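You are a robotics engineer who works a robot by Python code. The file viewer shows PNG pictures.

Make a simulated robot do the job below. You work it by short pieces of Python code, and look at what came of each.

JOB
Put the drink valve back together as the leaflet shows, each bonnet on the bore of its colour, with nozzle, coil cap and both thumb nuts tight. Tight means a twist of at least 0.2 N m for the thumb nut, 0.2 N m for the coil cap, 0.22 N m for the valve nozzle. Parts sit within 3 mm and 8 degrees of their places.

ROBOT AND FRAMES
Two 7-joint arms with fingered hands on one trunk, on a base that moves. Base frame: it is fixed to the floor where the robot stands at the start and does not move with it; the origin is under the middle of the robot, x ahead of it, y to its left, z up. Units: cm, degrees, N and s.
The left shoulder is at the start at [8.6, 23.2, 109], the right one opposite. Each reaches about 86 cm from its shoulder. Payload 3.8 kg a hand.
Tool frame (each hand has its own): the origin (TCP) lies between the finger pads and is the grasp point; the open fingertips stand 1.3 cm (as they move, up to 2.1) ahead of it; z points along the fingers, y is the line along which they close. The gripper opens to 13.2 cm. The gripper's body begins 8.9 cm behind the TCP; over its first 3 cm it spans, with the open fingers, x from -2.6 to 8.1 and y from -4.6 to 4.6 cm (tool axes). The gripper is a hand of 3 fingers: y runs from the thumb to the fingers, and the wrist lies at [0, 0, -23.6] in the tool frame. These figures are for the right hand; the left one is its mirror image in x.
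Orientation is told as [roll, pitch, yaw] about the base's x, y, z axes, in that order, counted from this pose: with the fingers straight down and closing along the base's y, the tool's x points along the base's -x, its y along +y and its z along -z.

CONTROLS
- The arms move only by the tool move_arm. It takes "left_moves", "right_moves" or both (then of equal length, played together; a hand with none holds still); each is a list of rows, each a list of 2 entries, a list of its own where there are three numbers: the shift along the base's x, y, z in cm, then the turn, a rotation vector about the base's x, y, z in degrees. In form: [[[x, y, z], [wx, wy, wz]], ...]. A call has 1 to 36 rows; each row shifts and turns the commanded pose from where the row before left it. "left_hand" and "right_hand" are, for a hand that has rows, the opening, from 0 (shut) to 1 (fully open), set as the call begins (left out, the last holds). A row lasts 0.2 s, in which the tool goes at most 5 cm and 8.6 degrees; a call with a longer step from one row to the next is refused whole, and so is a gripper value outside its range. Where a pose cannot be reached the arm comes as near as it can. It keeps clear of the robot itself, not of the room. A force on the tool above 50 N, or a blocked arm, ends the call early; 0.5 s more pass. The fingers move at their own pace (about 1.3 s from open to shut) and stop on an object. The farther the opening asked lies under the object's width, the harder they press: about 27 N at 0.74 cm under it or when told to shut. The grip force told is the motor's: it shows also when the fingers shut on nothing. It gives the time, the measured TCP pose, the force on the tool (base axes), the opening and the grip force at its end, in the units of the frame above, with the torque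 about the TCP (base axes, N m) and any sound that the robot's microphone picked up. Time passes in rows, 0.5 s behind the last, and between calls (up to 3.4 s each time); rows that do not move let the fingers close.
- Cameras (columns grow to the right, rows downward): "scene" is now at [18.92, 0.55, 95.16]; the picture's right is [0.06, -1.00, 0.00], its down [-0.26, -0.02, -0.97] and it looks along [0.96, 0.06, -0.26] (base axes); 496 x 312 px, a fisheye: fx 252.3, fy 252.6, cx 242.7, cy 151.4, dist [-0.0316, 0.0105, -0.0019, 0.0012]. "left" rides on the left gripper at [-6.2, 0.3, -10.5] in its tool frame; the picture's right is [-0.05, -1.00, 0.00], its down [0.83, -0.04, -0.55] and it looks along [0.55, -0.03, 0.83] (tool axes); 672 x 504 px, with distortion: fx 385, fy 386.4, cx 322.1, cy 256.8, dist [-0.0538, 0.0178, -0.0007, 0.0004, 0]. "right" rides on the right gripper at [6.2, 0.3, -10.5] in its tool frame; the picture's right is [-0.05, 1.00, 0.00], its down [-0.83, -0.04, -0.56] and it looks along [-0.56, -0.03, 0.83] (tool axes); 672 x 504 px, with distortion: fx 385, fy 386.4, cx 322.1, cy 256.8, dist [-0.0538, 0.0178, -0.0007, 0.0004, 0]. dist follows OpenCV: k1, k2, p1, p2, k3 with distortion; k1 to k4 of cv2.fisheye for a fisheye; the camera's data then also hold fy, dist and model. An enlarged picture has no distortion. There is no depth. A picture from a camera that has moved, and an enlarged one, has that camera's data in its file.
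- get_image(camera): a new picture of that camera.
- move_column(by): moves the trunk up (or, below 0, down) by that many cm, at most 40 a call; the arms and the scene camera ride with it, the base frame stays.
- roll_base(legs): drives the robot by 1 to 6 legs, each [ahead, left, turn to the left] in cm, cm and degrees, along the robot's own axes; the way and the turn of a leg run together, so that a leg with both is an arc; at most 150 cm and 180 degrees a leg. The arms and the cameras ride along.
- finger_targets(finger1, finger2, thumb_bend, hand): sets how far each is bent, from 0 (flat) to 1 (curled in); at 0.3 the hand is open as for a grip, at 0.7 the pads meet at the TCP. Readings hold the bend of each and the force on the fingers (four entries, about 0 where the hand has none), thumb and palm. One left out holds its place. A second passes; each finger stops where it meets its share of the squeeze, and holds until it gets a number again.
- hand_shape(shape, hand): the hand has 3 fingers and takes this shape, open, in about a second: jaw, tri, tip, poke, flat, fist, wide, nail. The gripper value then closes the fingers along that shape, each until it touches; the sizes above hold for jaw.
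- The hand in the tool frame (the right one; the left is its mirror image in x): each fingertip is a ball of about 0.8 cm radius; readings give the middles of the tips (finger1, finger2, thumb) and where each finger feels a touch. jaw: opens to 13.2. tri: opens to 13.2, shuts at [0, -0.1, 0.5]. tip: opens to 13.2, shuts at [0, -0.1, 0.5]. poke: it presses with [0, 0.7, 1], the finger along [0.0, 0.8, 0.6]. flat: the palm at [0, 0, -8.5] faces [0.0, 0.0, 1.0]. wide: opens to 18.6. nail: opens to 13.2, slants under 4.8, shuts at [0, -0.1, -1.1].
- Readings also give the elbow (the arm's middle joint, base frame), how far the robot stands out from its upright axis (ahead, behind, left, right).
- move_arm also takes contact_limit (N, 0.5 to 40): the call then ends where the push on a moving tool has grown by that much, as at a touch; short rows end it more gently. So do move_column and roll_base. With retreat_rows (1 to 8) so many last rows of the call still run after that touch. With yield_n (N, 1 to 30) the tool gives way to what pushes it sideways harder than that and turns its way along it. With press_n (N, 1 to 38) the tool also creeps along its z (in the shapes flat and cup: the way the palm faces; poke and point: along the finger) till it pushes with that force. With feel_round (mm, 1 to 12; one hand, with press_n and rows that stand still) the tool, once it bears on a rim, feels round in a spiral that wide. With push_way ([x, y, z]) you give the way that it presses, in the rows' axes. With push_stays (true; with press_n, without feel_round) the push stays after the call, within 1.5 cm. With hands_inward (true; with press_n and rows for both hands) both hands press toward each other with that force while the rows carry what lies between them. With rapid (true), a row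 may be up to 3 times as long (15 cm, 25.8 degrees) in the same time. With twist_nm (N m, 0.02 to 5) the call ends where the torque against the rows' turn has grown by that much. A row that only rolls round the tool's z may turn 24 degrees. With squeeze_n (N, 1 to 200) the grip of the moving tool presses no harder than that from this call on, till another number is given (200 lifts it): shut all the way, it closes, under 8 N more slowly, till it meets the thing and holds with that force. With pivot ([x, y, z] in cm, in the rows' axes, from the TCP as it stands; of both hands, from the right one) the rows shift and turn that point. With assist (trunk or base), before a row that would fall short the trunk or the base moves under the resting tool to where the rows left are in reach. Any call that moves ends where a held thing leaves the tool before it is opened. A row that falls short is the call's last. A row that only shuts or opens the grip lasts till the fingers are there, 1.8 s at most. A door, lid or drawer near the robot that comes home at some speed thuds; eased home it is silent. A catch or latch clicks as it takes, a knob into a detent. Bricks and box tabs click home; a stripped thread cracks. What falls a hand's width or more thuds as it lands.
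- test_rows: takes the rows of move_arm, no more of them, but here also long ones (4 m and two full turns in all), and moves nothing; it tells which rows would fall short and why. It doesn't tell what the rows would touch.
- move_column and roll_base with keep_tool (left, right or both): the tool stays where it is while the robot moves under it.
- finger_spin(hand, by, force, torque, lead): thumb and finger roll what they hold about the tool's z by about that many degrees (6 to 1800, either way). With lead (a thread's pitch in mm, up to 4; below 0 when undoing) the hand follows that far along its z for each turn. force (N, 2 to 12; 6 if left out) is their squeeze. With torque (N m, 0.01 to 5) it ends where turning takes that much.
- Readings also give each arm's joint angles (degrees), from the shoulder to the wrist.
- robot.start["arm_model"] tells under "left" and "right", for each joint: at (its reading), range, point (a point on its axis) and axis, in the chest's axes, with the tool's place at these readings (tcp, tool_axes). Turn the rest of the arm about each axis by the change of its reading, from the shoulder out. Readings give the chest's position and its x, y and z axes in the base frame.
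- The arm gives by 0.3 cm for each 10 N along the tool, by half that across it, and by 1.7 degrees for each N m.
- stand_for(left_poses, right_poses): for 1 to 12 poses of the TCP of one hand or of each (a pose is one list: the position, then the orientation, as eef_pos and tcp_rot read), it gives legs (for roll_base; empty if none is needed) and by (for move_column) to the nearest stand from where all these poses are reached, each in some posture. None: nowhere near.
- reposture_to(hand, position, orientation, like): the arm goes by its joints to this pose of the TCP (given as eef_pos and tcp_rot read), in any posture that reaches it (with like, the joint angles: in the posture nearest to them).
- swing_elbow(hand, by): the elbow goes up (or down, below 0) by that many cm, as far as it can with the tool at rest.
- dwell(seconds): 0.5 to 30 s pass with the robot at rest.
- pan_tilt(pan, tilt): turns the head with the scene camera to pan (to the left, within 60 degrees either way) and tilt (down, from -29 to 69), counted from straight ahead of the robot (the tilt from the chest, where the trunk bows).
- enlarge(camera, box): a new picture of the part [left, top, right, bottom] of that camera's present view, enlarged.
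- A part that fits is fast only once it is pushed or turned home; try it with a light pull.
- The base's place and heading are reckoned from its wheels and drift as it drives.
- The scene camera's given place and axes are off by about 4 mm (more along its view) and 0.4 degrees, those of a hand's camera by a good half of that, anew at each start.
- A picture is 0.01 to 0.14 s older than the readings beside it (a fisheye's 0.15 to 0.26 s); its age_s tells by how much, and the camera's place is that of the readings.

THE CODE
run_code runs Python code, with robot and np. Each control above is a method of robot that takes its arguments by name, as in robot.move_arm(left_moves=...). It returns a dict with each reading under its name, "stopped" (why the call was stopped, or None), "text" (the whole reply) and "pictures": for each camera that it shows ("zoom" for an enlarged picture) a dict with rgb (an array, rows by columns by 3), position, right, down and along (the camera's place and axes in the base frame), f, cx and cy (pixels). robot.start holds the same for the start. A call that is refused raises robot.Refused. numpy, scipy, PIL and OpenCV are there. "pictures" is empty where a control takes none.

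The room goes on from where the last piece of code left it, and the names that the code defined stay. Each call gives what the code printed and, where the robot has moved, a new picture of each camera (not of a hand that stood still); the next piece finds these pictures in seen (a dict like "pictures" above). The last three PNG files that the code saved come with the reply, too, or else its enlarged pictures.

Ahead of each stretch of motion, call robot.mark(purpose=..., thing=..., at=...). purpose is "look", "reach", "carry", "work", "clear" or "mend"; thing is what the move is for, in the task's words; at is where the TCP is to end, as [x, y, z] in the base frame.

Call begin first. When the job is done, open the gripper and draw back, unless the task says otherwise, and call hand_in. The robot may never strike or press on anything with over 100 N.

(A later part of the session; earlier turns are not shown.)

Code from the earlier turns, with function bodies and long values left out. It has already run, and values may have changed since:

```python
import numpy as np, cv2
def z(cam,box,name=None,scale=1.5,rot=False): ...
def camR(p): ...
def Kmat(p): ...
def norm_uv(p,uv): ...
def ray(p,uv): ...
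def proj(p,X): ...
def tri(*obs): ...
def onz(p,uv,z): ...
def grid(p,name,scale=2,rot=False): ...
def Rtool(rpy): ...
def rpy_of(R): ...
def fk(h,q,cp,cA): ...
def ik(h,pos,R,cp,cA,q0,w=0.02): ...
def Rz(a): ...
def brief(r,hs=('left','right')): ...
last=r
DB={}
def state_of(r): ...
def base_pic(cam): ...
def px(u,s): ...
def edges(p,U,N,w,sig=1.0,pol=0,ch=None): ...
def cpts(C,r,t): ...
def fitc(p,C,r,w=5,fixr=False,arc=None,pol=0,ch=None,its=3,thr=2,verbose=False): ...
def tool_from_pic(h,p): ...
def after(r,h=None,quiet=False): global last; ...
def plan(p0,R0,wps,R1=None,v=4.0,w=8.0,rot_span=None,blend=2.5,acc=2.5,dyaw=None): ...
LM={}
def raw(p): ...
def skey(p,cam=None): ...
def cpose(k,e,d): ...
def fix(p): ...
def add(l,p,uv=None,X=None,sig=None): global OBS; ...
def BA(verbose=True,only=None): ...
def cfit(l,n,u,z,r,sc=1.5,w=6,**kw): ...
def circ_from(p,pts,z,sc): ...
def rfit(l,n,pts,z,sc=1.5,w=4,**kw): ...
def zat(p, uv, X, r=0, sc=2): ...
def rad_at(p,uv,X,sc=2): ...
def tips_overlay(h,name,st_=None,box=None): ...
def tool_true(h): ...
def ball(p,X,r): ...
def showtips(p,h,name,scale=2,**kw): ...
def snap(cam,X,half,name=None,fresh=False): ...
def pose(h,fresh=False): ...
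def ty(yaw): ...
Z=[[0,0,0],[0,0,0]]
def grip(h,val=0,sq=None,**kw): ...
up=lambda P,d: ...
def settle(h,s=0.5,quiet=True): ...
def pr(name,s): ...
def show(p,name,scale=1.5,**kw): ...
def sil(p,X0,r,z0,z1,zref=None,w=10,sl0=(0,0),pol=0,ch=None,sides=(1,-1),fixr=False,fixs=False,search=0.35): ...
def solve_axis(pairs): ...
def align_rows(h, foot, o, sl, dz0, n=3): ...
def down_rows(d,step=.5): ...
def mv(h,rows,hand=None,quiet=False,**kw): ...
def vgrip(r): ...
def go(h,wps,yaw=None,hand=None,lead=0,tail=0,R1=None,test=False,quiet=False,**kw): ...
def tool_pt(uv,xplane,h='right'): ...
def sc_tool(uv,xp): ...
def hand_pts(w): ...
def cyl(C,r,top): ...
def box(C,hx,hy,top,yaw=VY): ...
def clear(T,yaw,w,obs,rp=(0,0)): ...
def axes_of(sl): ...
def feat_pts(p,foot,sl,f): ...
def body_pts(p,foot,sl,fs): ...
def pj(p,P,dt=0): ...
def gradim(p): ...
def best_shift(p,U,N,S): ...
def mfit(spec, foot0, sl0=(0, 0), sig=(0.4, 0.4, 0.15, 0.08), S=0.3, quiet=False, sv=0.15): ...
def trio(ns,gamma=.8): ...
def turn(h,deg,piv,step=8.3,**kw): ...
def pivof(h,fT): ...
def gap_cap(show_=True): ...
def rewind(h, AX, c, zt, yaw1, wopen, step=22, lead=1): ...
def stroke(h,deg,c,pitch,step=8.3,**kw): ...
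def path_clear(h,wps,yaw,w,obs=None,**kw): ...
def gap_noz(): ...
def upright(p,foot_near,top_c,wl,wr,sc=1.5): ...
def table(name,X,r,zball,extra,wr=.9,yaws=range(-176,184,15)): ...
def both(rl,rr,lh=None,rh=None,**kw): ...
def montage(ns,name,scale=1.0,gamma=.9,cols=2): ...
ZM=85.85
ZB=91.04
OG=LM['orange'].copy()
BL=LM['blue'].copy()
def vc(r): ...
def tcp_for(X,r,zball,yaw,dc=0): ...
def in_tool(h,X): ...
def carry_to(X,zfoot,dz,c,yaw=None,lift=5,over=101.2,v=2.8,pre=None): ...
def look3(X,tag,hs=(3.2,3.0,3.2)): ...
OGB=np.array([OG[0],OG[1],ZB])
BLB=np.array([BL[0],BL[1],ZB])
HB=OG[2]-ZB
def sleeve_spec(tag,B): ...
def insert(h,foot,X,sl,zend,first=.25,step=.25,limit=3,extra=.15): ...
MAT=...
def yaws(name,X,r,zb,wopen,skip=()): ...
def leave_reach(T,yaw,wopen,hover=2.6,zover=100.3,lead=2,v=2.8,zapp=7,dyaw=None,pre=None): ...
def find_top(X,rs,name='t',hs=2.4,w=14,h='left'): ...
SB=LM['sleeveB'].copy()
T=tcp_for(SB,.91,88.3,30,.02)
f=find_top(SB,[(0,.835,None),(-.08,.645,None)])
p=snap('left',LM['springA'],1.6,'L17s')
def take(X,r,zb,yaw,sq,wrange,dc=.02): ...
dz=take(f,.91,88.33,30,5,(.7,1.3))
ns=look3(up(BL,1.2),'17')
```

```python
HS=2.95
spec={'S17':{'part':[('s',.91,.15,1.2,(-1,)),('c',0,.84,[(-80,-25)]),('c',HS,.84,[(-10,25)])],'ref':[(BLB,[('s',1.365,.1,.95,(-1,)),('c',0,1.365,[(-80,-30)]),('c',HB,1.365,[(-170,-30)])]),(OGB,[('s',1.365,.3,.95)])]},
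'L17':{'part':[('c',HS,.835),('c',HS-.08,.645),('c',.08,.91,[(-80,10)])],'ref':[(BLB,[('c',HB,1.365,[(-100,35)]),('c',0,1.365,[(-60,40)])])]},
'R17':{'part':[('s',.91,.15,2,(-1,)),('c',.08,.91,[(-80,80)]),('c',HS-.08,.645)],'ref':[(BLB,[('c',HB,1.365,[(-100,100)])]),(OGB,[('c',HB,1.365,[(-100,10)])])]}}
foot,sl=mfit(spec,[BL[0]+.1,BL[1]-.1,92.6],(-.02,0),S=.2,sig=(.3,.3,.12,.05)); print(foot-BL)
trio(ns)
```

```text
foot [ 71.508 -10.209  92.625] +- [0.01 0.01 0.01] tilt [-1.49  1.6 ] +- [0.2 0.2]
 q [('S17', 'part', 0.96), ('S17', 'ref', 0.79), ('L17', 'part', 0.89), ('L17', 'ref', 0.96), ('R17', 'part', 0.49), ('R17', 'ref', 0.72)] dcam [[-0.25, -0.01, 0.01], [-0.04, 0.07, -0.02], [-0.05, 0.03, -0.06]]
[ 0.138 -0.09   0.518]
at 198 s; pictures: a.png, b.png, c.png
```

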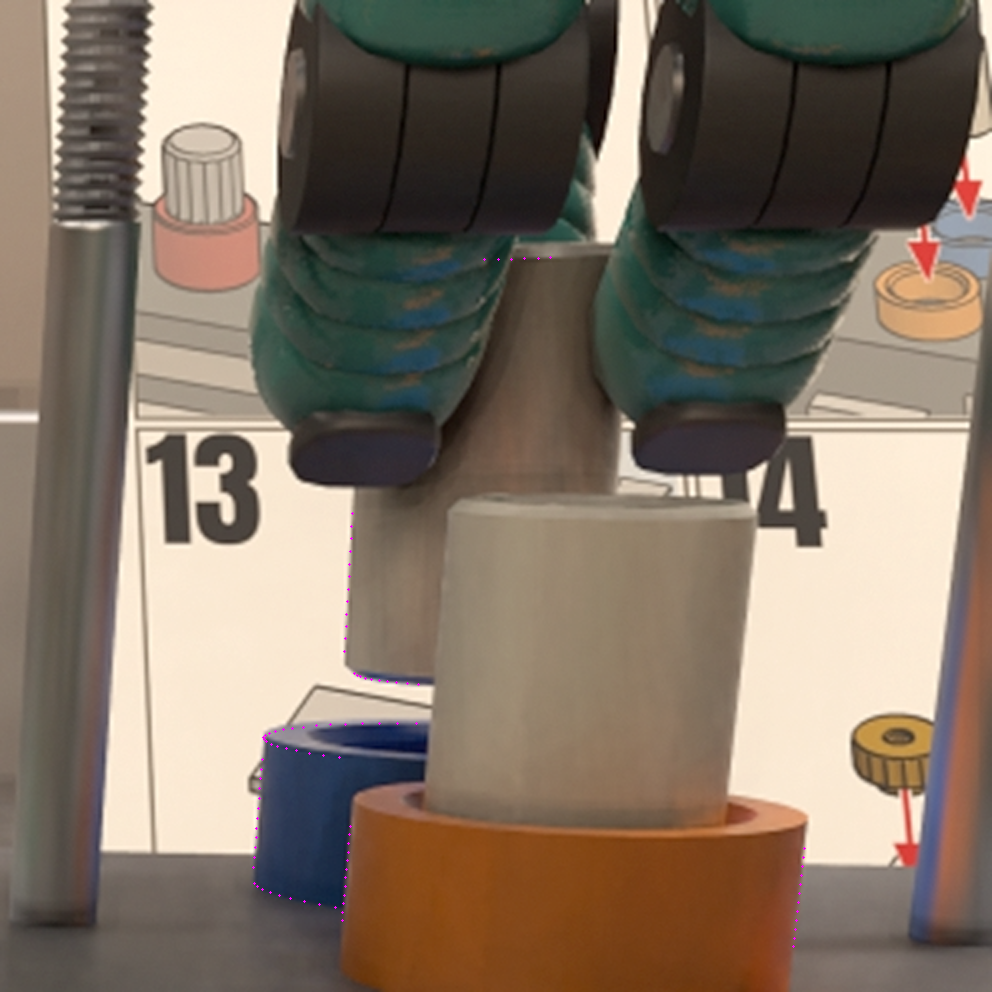

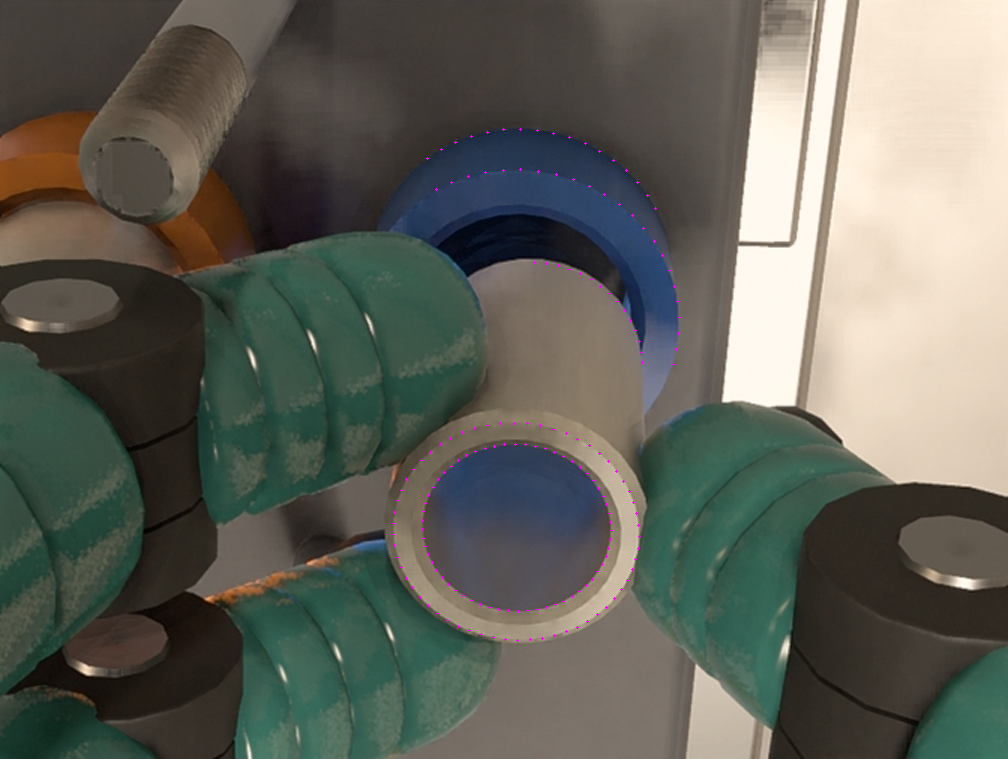

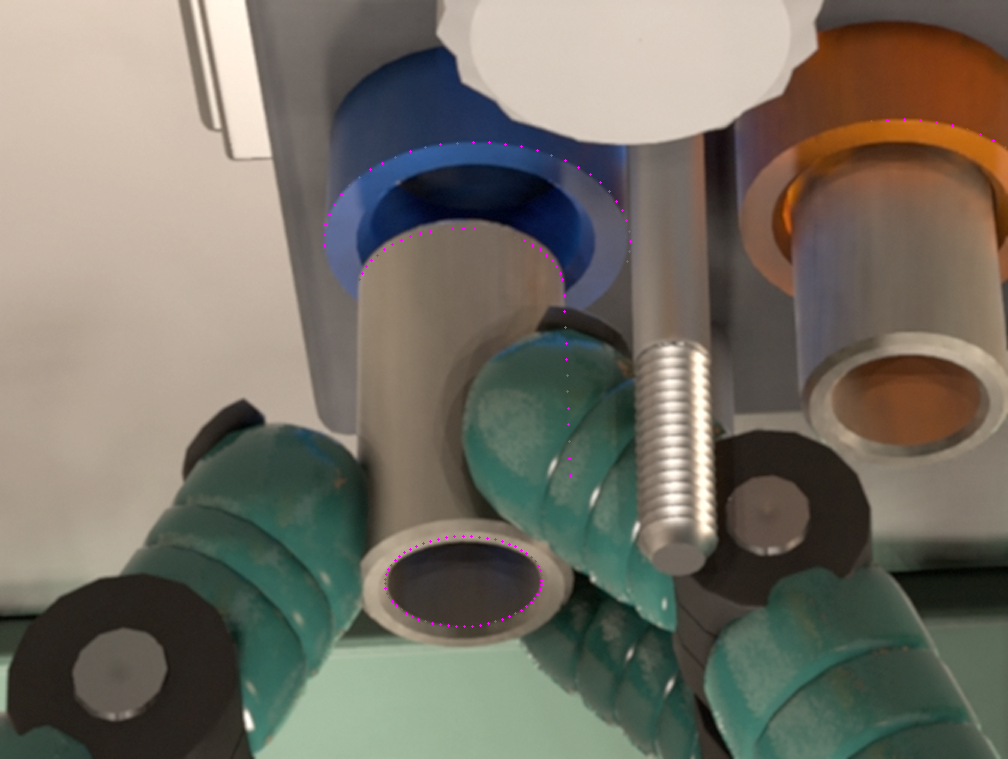

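```python
r=insert('left',foot,BL,sl,ZB,limit=3.5,extra=.25); print(r.get('left_touch'))
p=snap('scene',up(BL,1.5),3.2,'t'); show(p,'a.png',2)
```

```text
t=200.2 left [ 71.64 -10.24  93.92] [ 1.3 -2.  93.1] F [-0.3, 0.3, 1.4] T [0.01, -0.02, -0.01] w 0.88 g 5.2 ff [3.7, 1.8, 0.0, 0.0, 5.3, 0.1] | stop: stopped in row 9 (left hand): the force on the tool changed by as much as was asked; the commanded pose now lies on the row's line, as far along as the tool got 
sank 1.55 of 1.59
[[-0.87, 0.85, 0.49], [0.57, 0.59, 0.61], [0.03, -0.7, 0.36]]
at 200 s; pictures: scene, left, a.png
```

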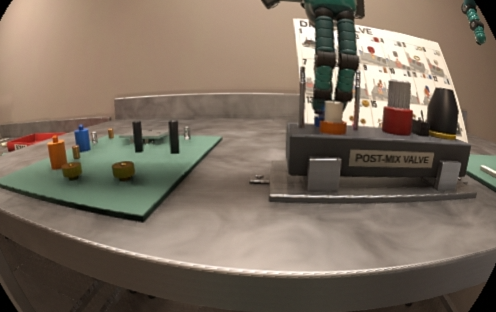

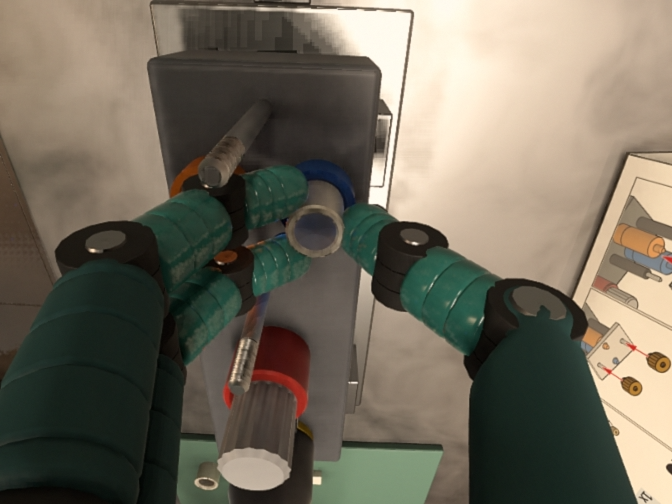

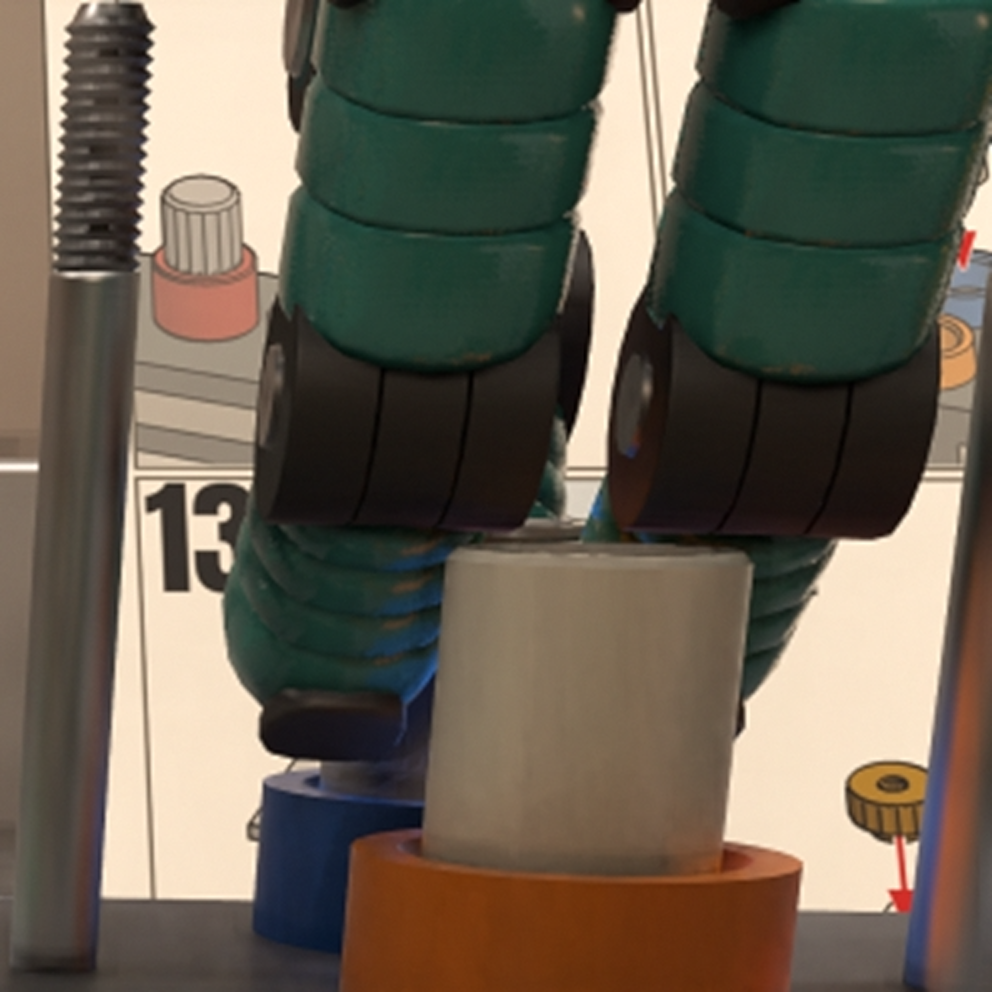

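```python
PA=LM['pistonA'].copy(); T=tcp_for(PA,.57,87.37,8,0)
last['left_contact_force'][2]=2.5
robot.mark(purpose='reach',thing='piston',at=T.round(1).tolist())
r=leave_reach(T,8,1.85,hover=2.4,zapp=8)
f=find_top(PA,[(0,.45,None),(-.1,.57,[(100,260)]),(-1.8,.57,[(-60,60)])],hs=1.8); show(DB['t'],'a.png')
base_pic('right'); snap('right',[69.5,-10.25,93.5],3.2,'R18');snap('scene',[69.5,-10.25,93.5],3.2,'S18'); show(DB['R18'],'b.png');show(DB['S18'],'c.png',2)
```

```text
t=204.8 left [68.74 24.62 90.11] [0.2 0.1 8.4] F [-0.1, 0.2, 0.1] T [0.02, 0.01, -0.01] w 1.68 g 0.2 ff [0.1, 0.0, 0.0, 0.0, 0.1, 0.0] | stop: None 
foot [68.666 24.915 87.72 ] +- [0. 0. 0.] tilt [-0.  0.] +- [0. 0.]
 q [('t', 'part', 0.4)] dcam [[0.0, 0.0, -0.0]]
moved [ 0.   -0.14  0.  ]
at 205 s; pictures: scene, left, a.png, b.png, c.png
```

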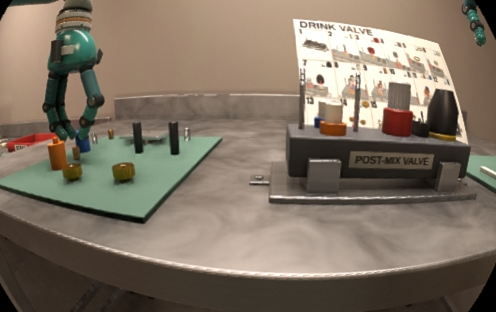

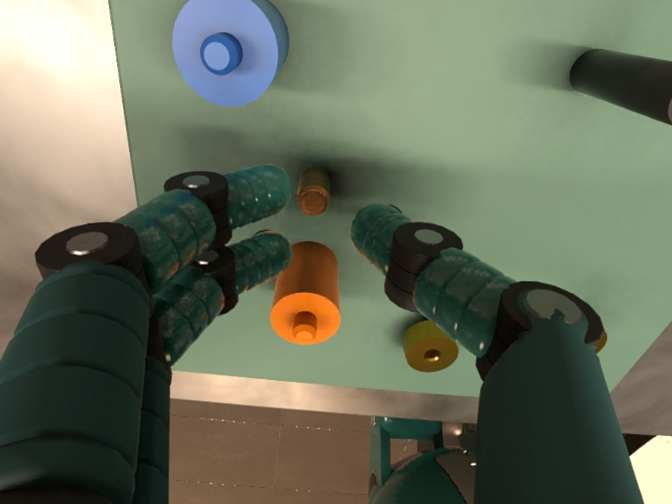

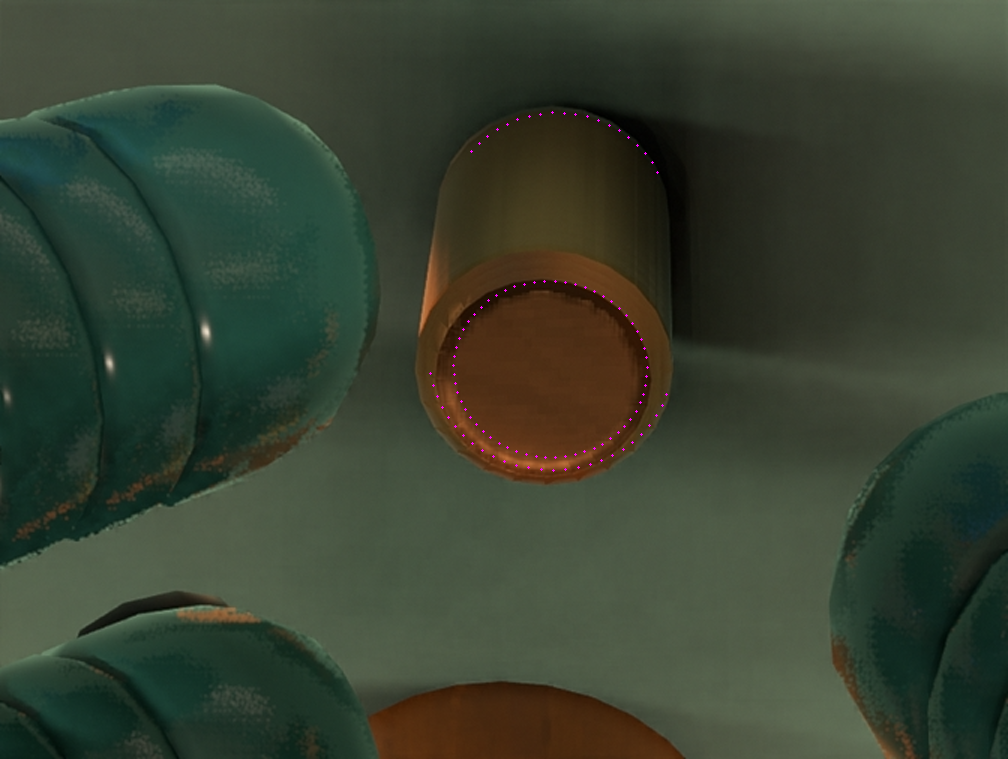

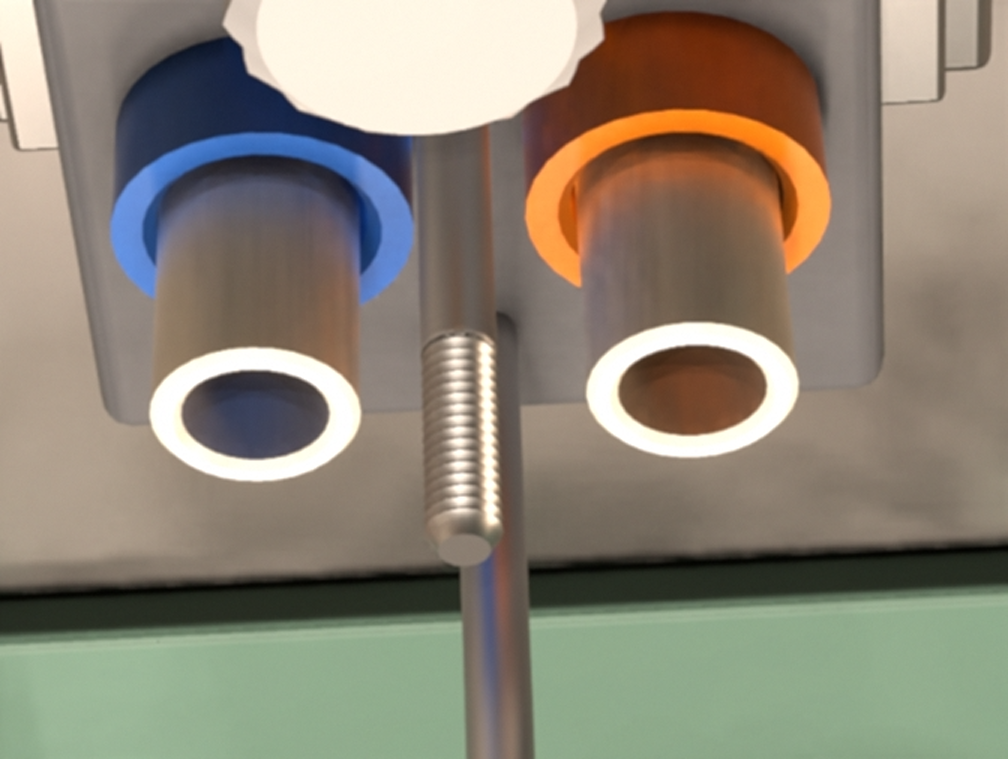

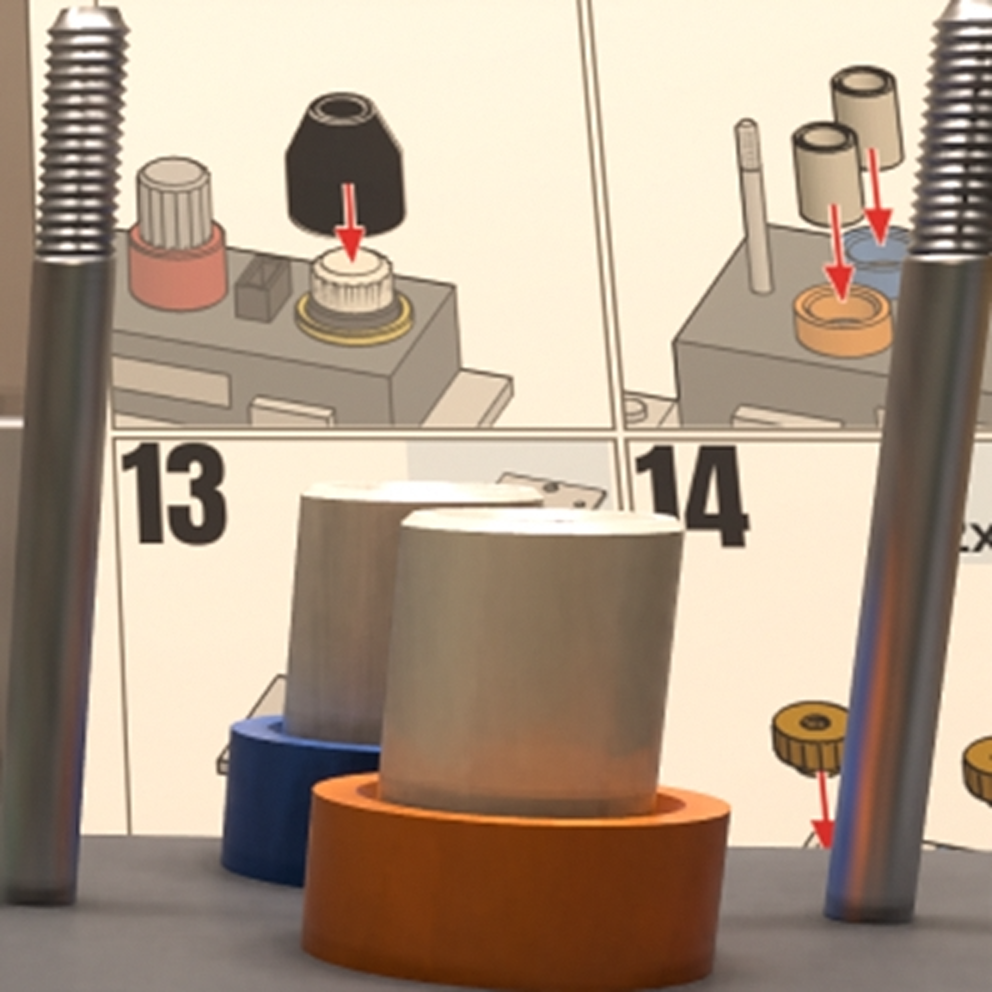

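```python
f=find_top(f,[(0,.49,[(-60,60)]),(-.12,.6,[(100,260)]),(-.12,.6,[(-60,60)]),(-1.78,.6,[(-70,70)])],hs=1.8); show(DB['t'],'a.png')
snap('left',LM['bpin'],2.2,'L18b');snap('left',LM['opin'],2.5,'L18o')
HS=3.01; SLV={}
for nm,B,sd in(('o',OGB,(1,-1)),('b',BLB,(-1,))):
    spec={'S18':{'part':[('s',.91,1.3,2.8,sd),('c',HS,.84,[(120,240)])],'ref':[(OGB,[('s',1.365,.1,.95),('c',0,1.365,[(-80,80)])])]},
    'R18':{'part':[('s',.91,1.6,2.8),('c',HS-.08,.645,[(120,240)]),('c',HS-.08,.91,[(100,260)])],'ref':[(BLB,[('c',HB,1.365,[(-100,100)])]),(OGB,[('c',HB,1.365,[(-100,100)])])]}}
    ft,s_=mfit(spec,B,(0,0),S=.12,sig=(.05,.05,.1,.005)); SLV[nm]=ft; print(ft-B)
show(DB['R18'],'b.png')
```

```text
foot [68.622 24.947 87.721] +- [0. 0. 0.] tilt [-0. -0.] +- [0. 0.]
 q [('t', 'part', 0.5)] dcam [[0.0, -0.0, -0.0]]
moved [-0.04  0.03  0.  ]
foot [ 67.674 -10.38   91.033] +- [0.01 0.01 0.01] tilt [-0.08 -0.02] +- [0.3 0.2]
 q [('S18', 'part', 0.75), ('S18', 'ref', 0.7), ('R18', 'part', 0.71), ('R18', 'ref', 0.96)] dcam [[-0.08, -0.03, -0.01], [-0.0, -0.11, 0.06]]
[ 0.002  0.006 -0.007]
foot [ 71.409 -10.087  91.031] +- [0.01 0.01 0.01] tilt [0.02 0.04] +- [0.3 0.3]
 q [('S18', 'part', 0.88), ('S18', 'ref', 0.73), ('R18', 'part', 0.65), ('R18', 'ref', 0.94)] dcam [[-0.09, -0.03, -0.0], [-0.0, -0.09, 0.04]]
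[ 0.039  0.033 -0.009]
at 205 s; pictures: a.png, b.png
```

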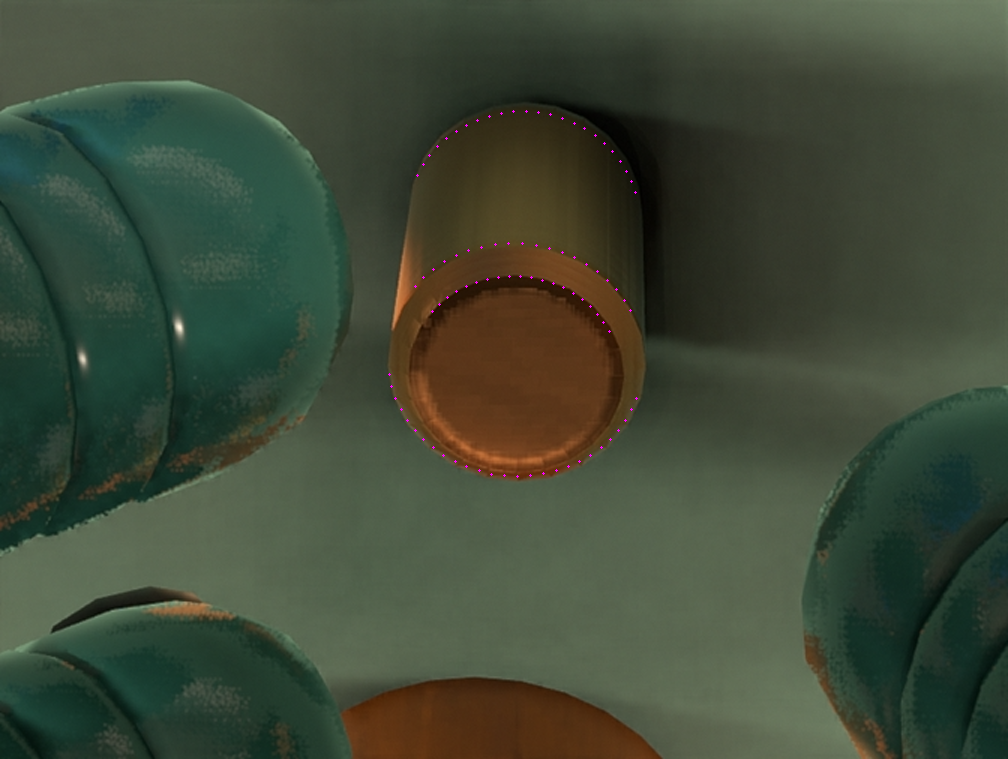

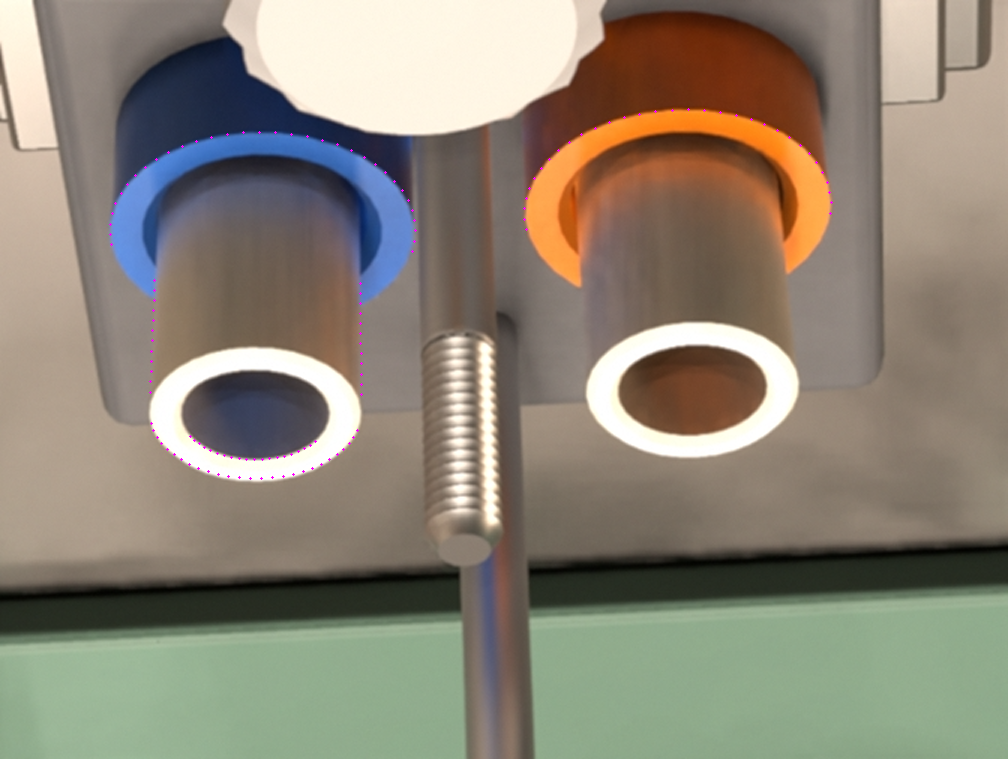

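```python
ZM=85.77
dz=take(f,.6,87.37,8,3,(0,.6),dc=-.01)
r=after(robot.dwell(seconds=.5),'left')
p=snap('left',f,1.8,'t'); show(p,'a.png',circ=[(f,.49)]); print(in_tool('left',f))
```

```text
t=206.4 left [68.7  24.47 87.84] [-0.4  0.   7.8] F [-0.5, -0.1, -0.4] T [0.0, 0.01, -0.03] w 1.68 g 0.1 ff [0.0, 0.0, 0.0, 0.0, 0.0, 0.1] | stop: None 
t=207.5 left [68.72 24.46 87.85] [-0.4 -0.   7.8] F [-0.3, 0.6, -0.1] T [0.04, 0.0, 0.03] w 0.04 g 3.1 ff [1.7, 1.8, 0.1, 0.0, 2.8, 0.0] | stop: None 
  tips [[-1.21, 0.87, 0.47], [1.22, 0.78, 0.63], [-0.02, -0.92, 0.38]] [('left_touch', [[-0.45, 0.51, 0.46], [0.5, 0.57, 0.52], [0.0, -0.26, 0.38]])]
t=208.0 left [68.72 24.46 87.85] [-0.4 -0.   7.8] F [0.4, 0.0, 0.5] T [0.0, 0.01, 0.02] w 0.02 g 2.8 ff [2.8, 2.5, 0.0, 0.0, 4.3, 0.0] | stop: None 
[0.027 0.496 0.128]
at 208 s; pictures: scene, left, a.png
```

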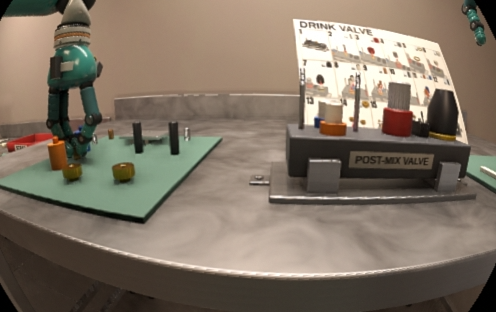

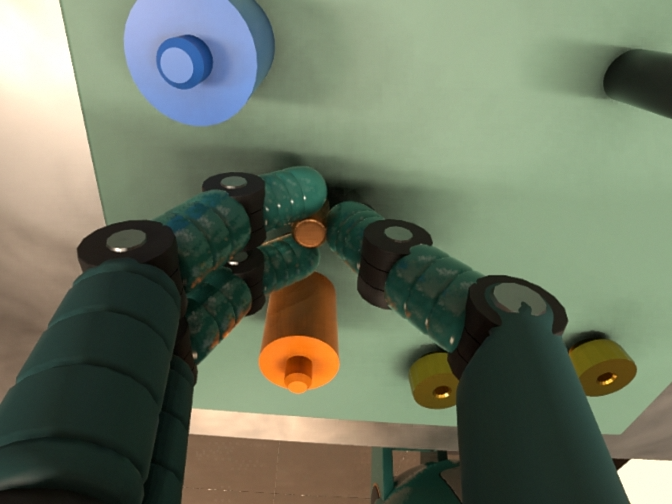

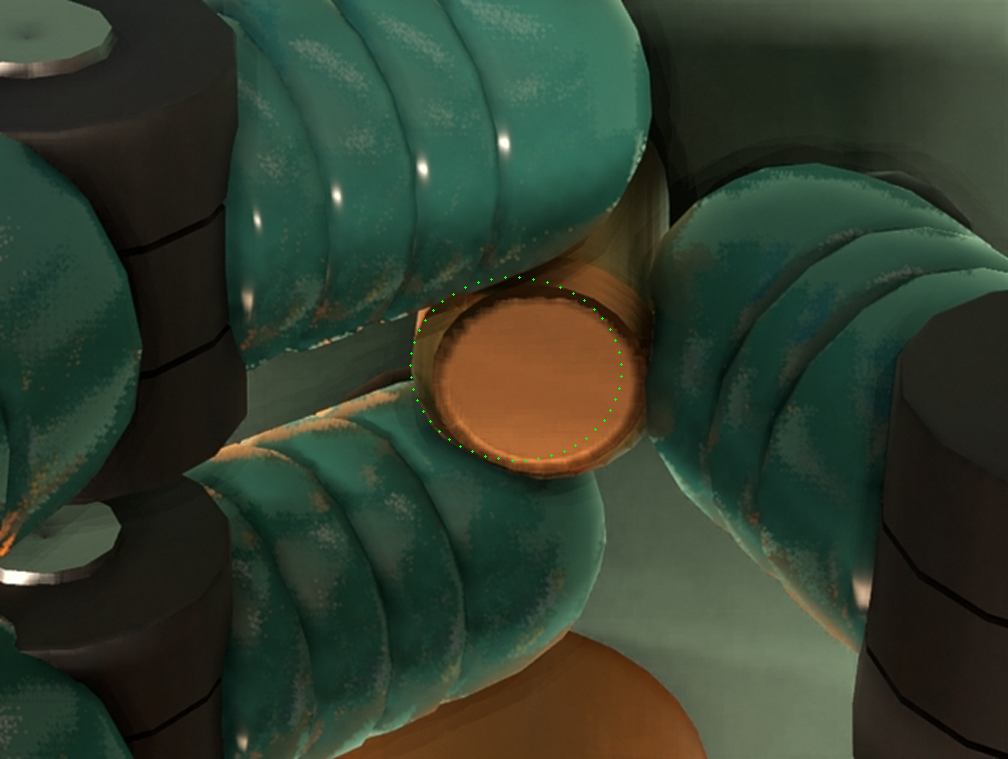

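```python
ST_=ZB+HS
robot.mark(purpose='carry',thing='piston into the sleeve in the orange bore',at=[round(OG[0]+.4,1),round(OG[1],1),95.5])
r=carry_to(SLV['o'],ST_+.4,dz,.38,lift=7,over=100.5)
ns=look3(up(OGB,3.7),'19',(2.6,2.4,2.6)); trio(ns)
```

```text
t=212.5 left [ 67.97 -10.28  96.63] [ 0.2  0.3 93.6] F [-0.6, -0.2, -0.3] T [-0.01, 0.03, 0.03] w 0.02 g 2.9 ff [2.9, 2.5, 0.1, 0.0, 4.1, 0.0] | stop: None
at 213 s; pictures: scene, left, a.png, b.png, c.png
```

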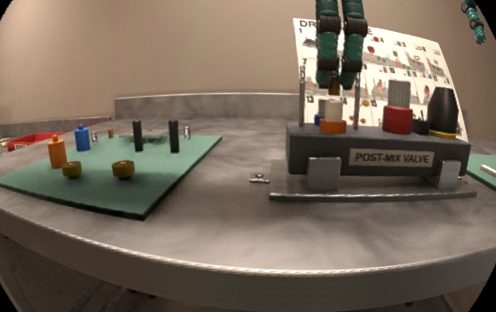

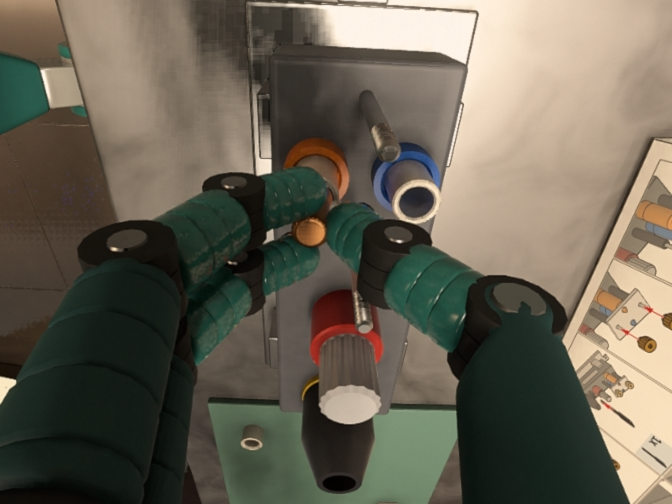

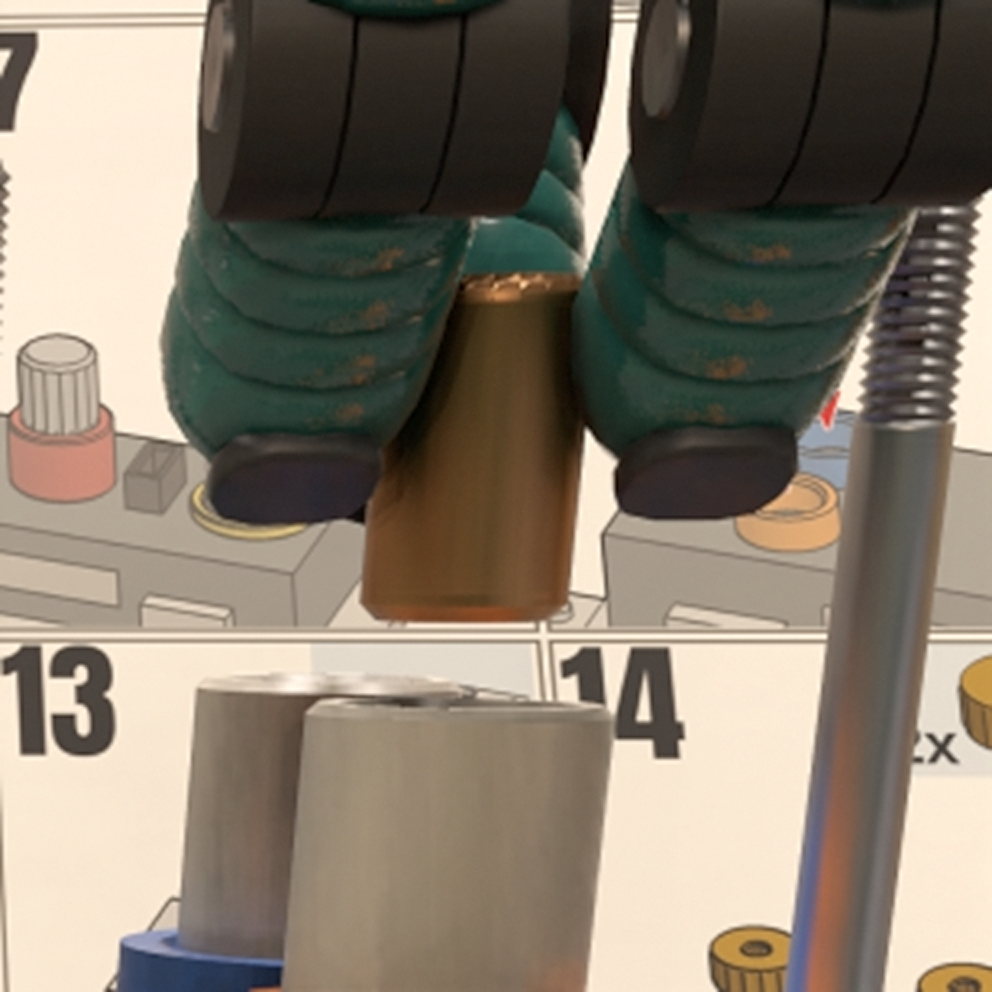

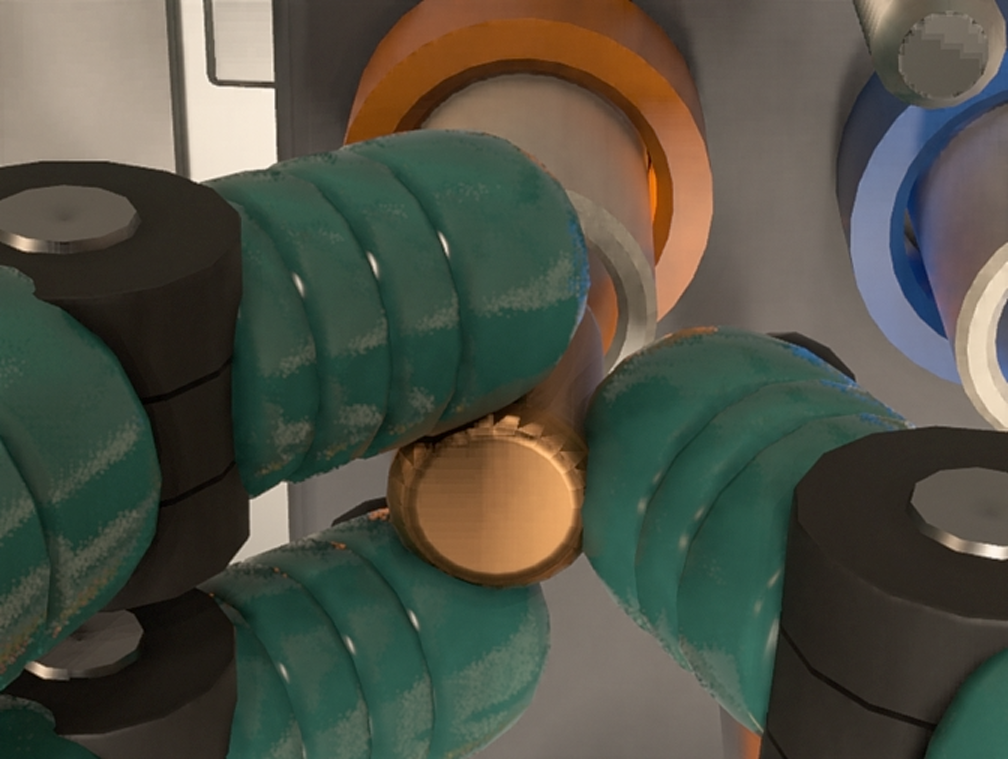

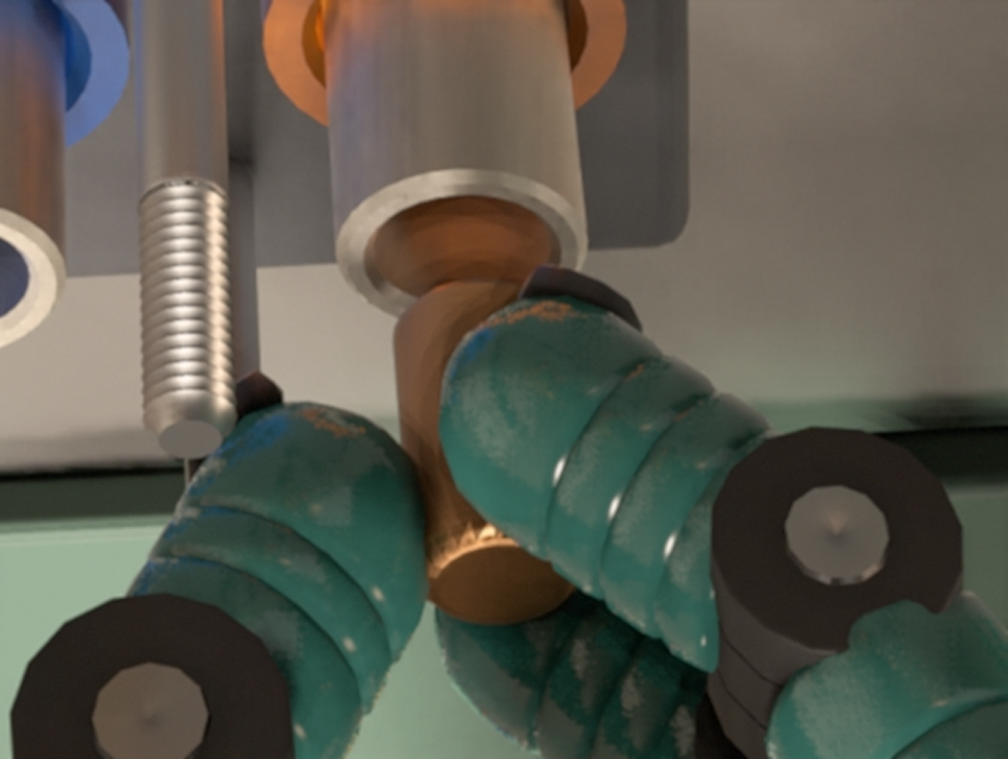

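```python
HP=1.97
def small_spec(tag,key,r,h,top=True):
    B=SLV[key]; RB={'o':OGB,'b':BLB}[key]
    sref=[(SLV['o'],[('s',.91,1.7,2.85),('c',HS,.84,[(110,250)])])] if key=='o' else [(B,[('s',.91,1.7,2.85,(-1,)),('c',HS,.84,[(170,250)])]),(SLV['o'],[('s',.91,1.7,2.85)])]
    return {'S'+tag:{'part':[('s',r,.15,.6),('c',0,r-.08,[(-60,60)])],'ref':sref},
    'L'+tag:{'part':[('c',h-.12,r,[(100,260)]),('s',r,.15,1,(-1,))],'ref':[(RB,[('c',HB,1.365,[(-110,50)])]),(B,[('c',HS-.08,.91,[(-100,-40)])])]},
    'R'+tag:{'part':[('s',r,.15,1.1,(1,)),('c',.1,r,[(0,80)]),('c',h,r-.1,[(120,220)])],'ref':[(B,[('s',.91,1.7,2.85),('c',HS-.08,.91,[(60,130)]),('c',HS,.72,[(-60,60)])])]}}
foot,sl=mfit(small_spec('19','o',.6,HP),[OG[0]-.02,OG[1]+.02,94.55],(-.05,0),S=.14,sig=(.3,.3,.12,.08)); print(foot-SLV['o'])
trio(ns)
```

```text
foot [ 67.619 -10.349  94.533] +- [0.01 0.01 0.01] tilt [-2.45  2.94] +- [0.4 0.7]
 q [('S19', 'part', 0.89), ('S19', 'ref', 0.92), ('L19', 'part', 0.46), ('L19', 'ref', 0.97), ('R19', 'part', 0.58), ('R19', 'ref', 0.93)] dcam [[-0.23, -0.02, 0.03], [-0.0, 0.06, 0.08], [-0.05, -0.03, -0.0]]
[-0.055  0.031  3.5  ]
at 213 s; pictures: a.png, b.png, c.png
```

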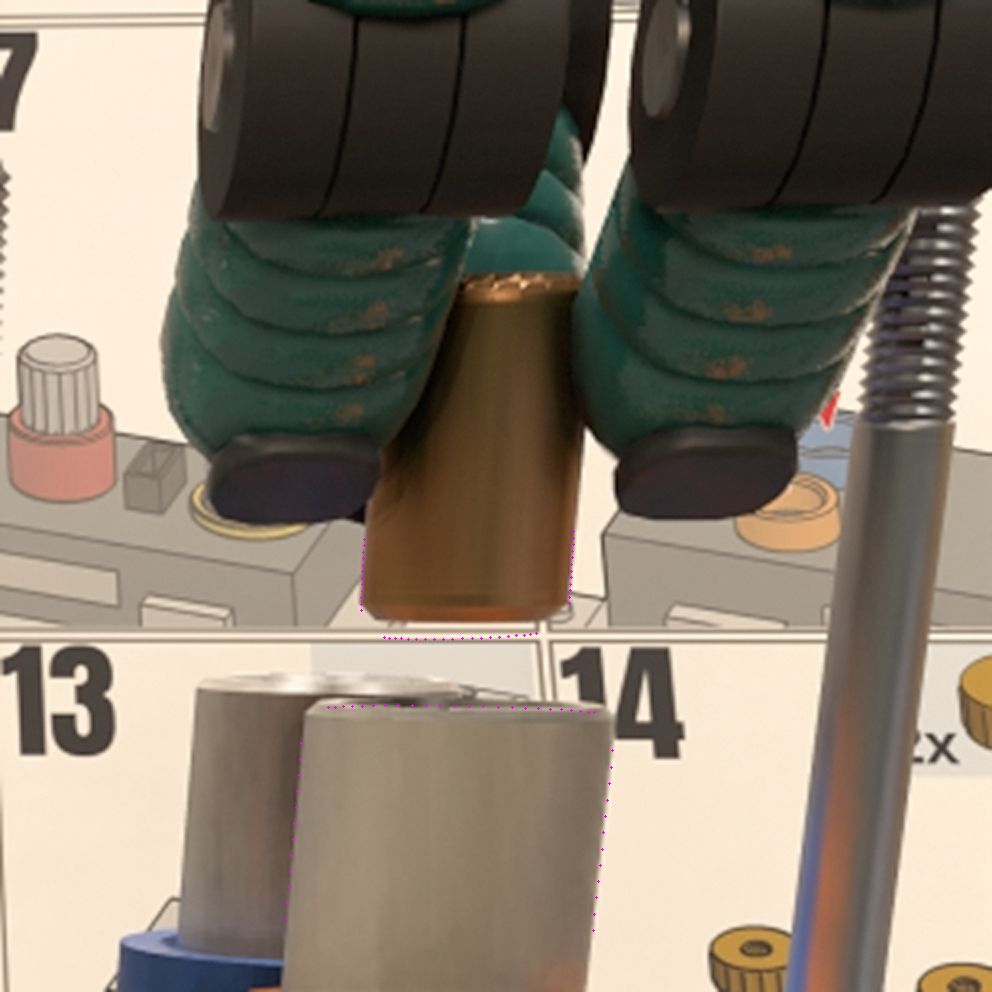

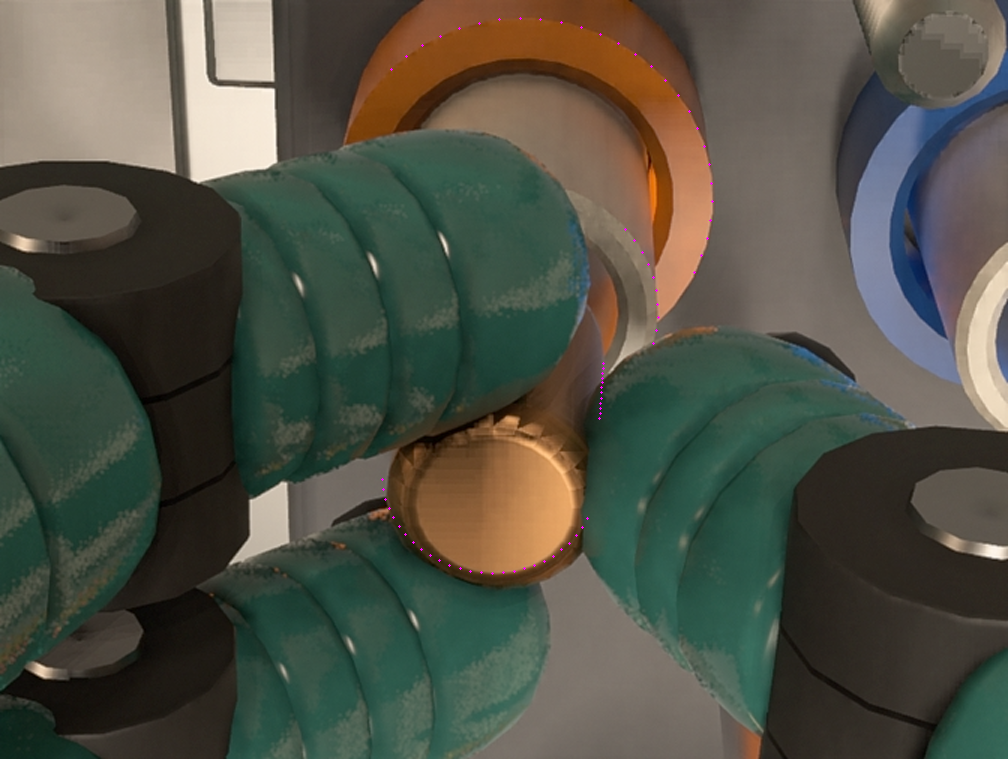

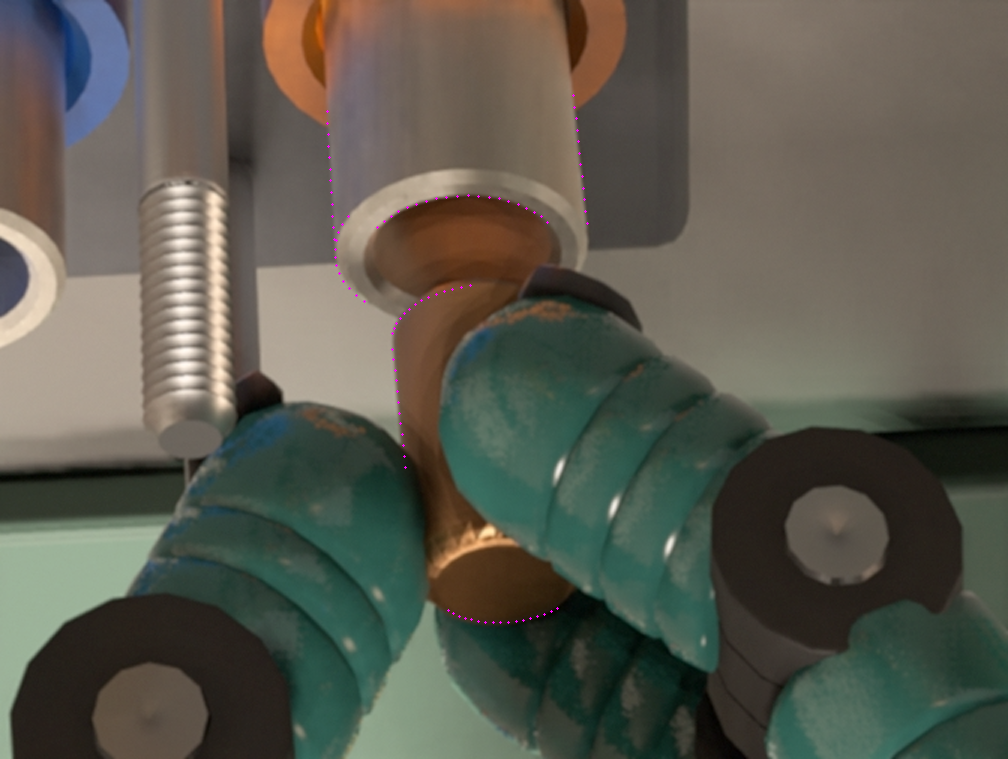

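```python
trio(ns)
```

```text
at 213 s; pictures: a.png, b.png, c.png
```

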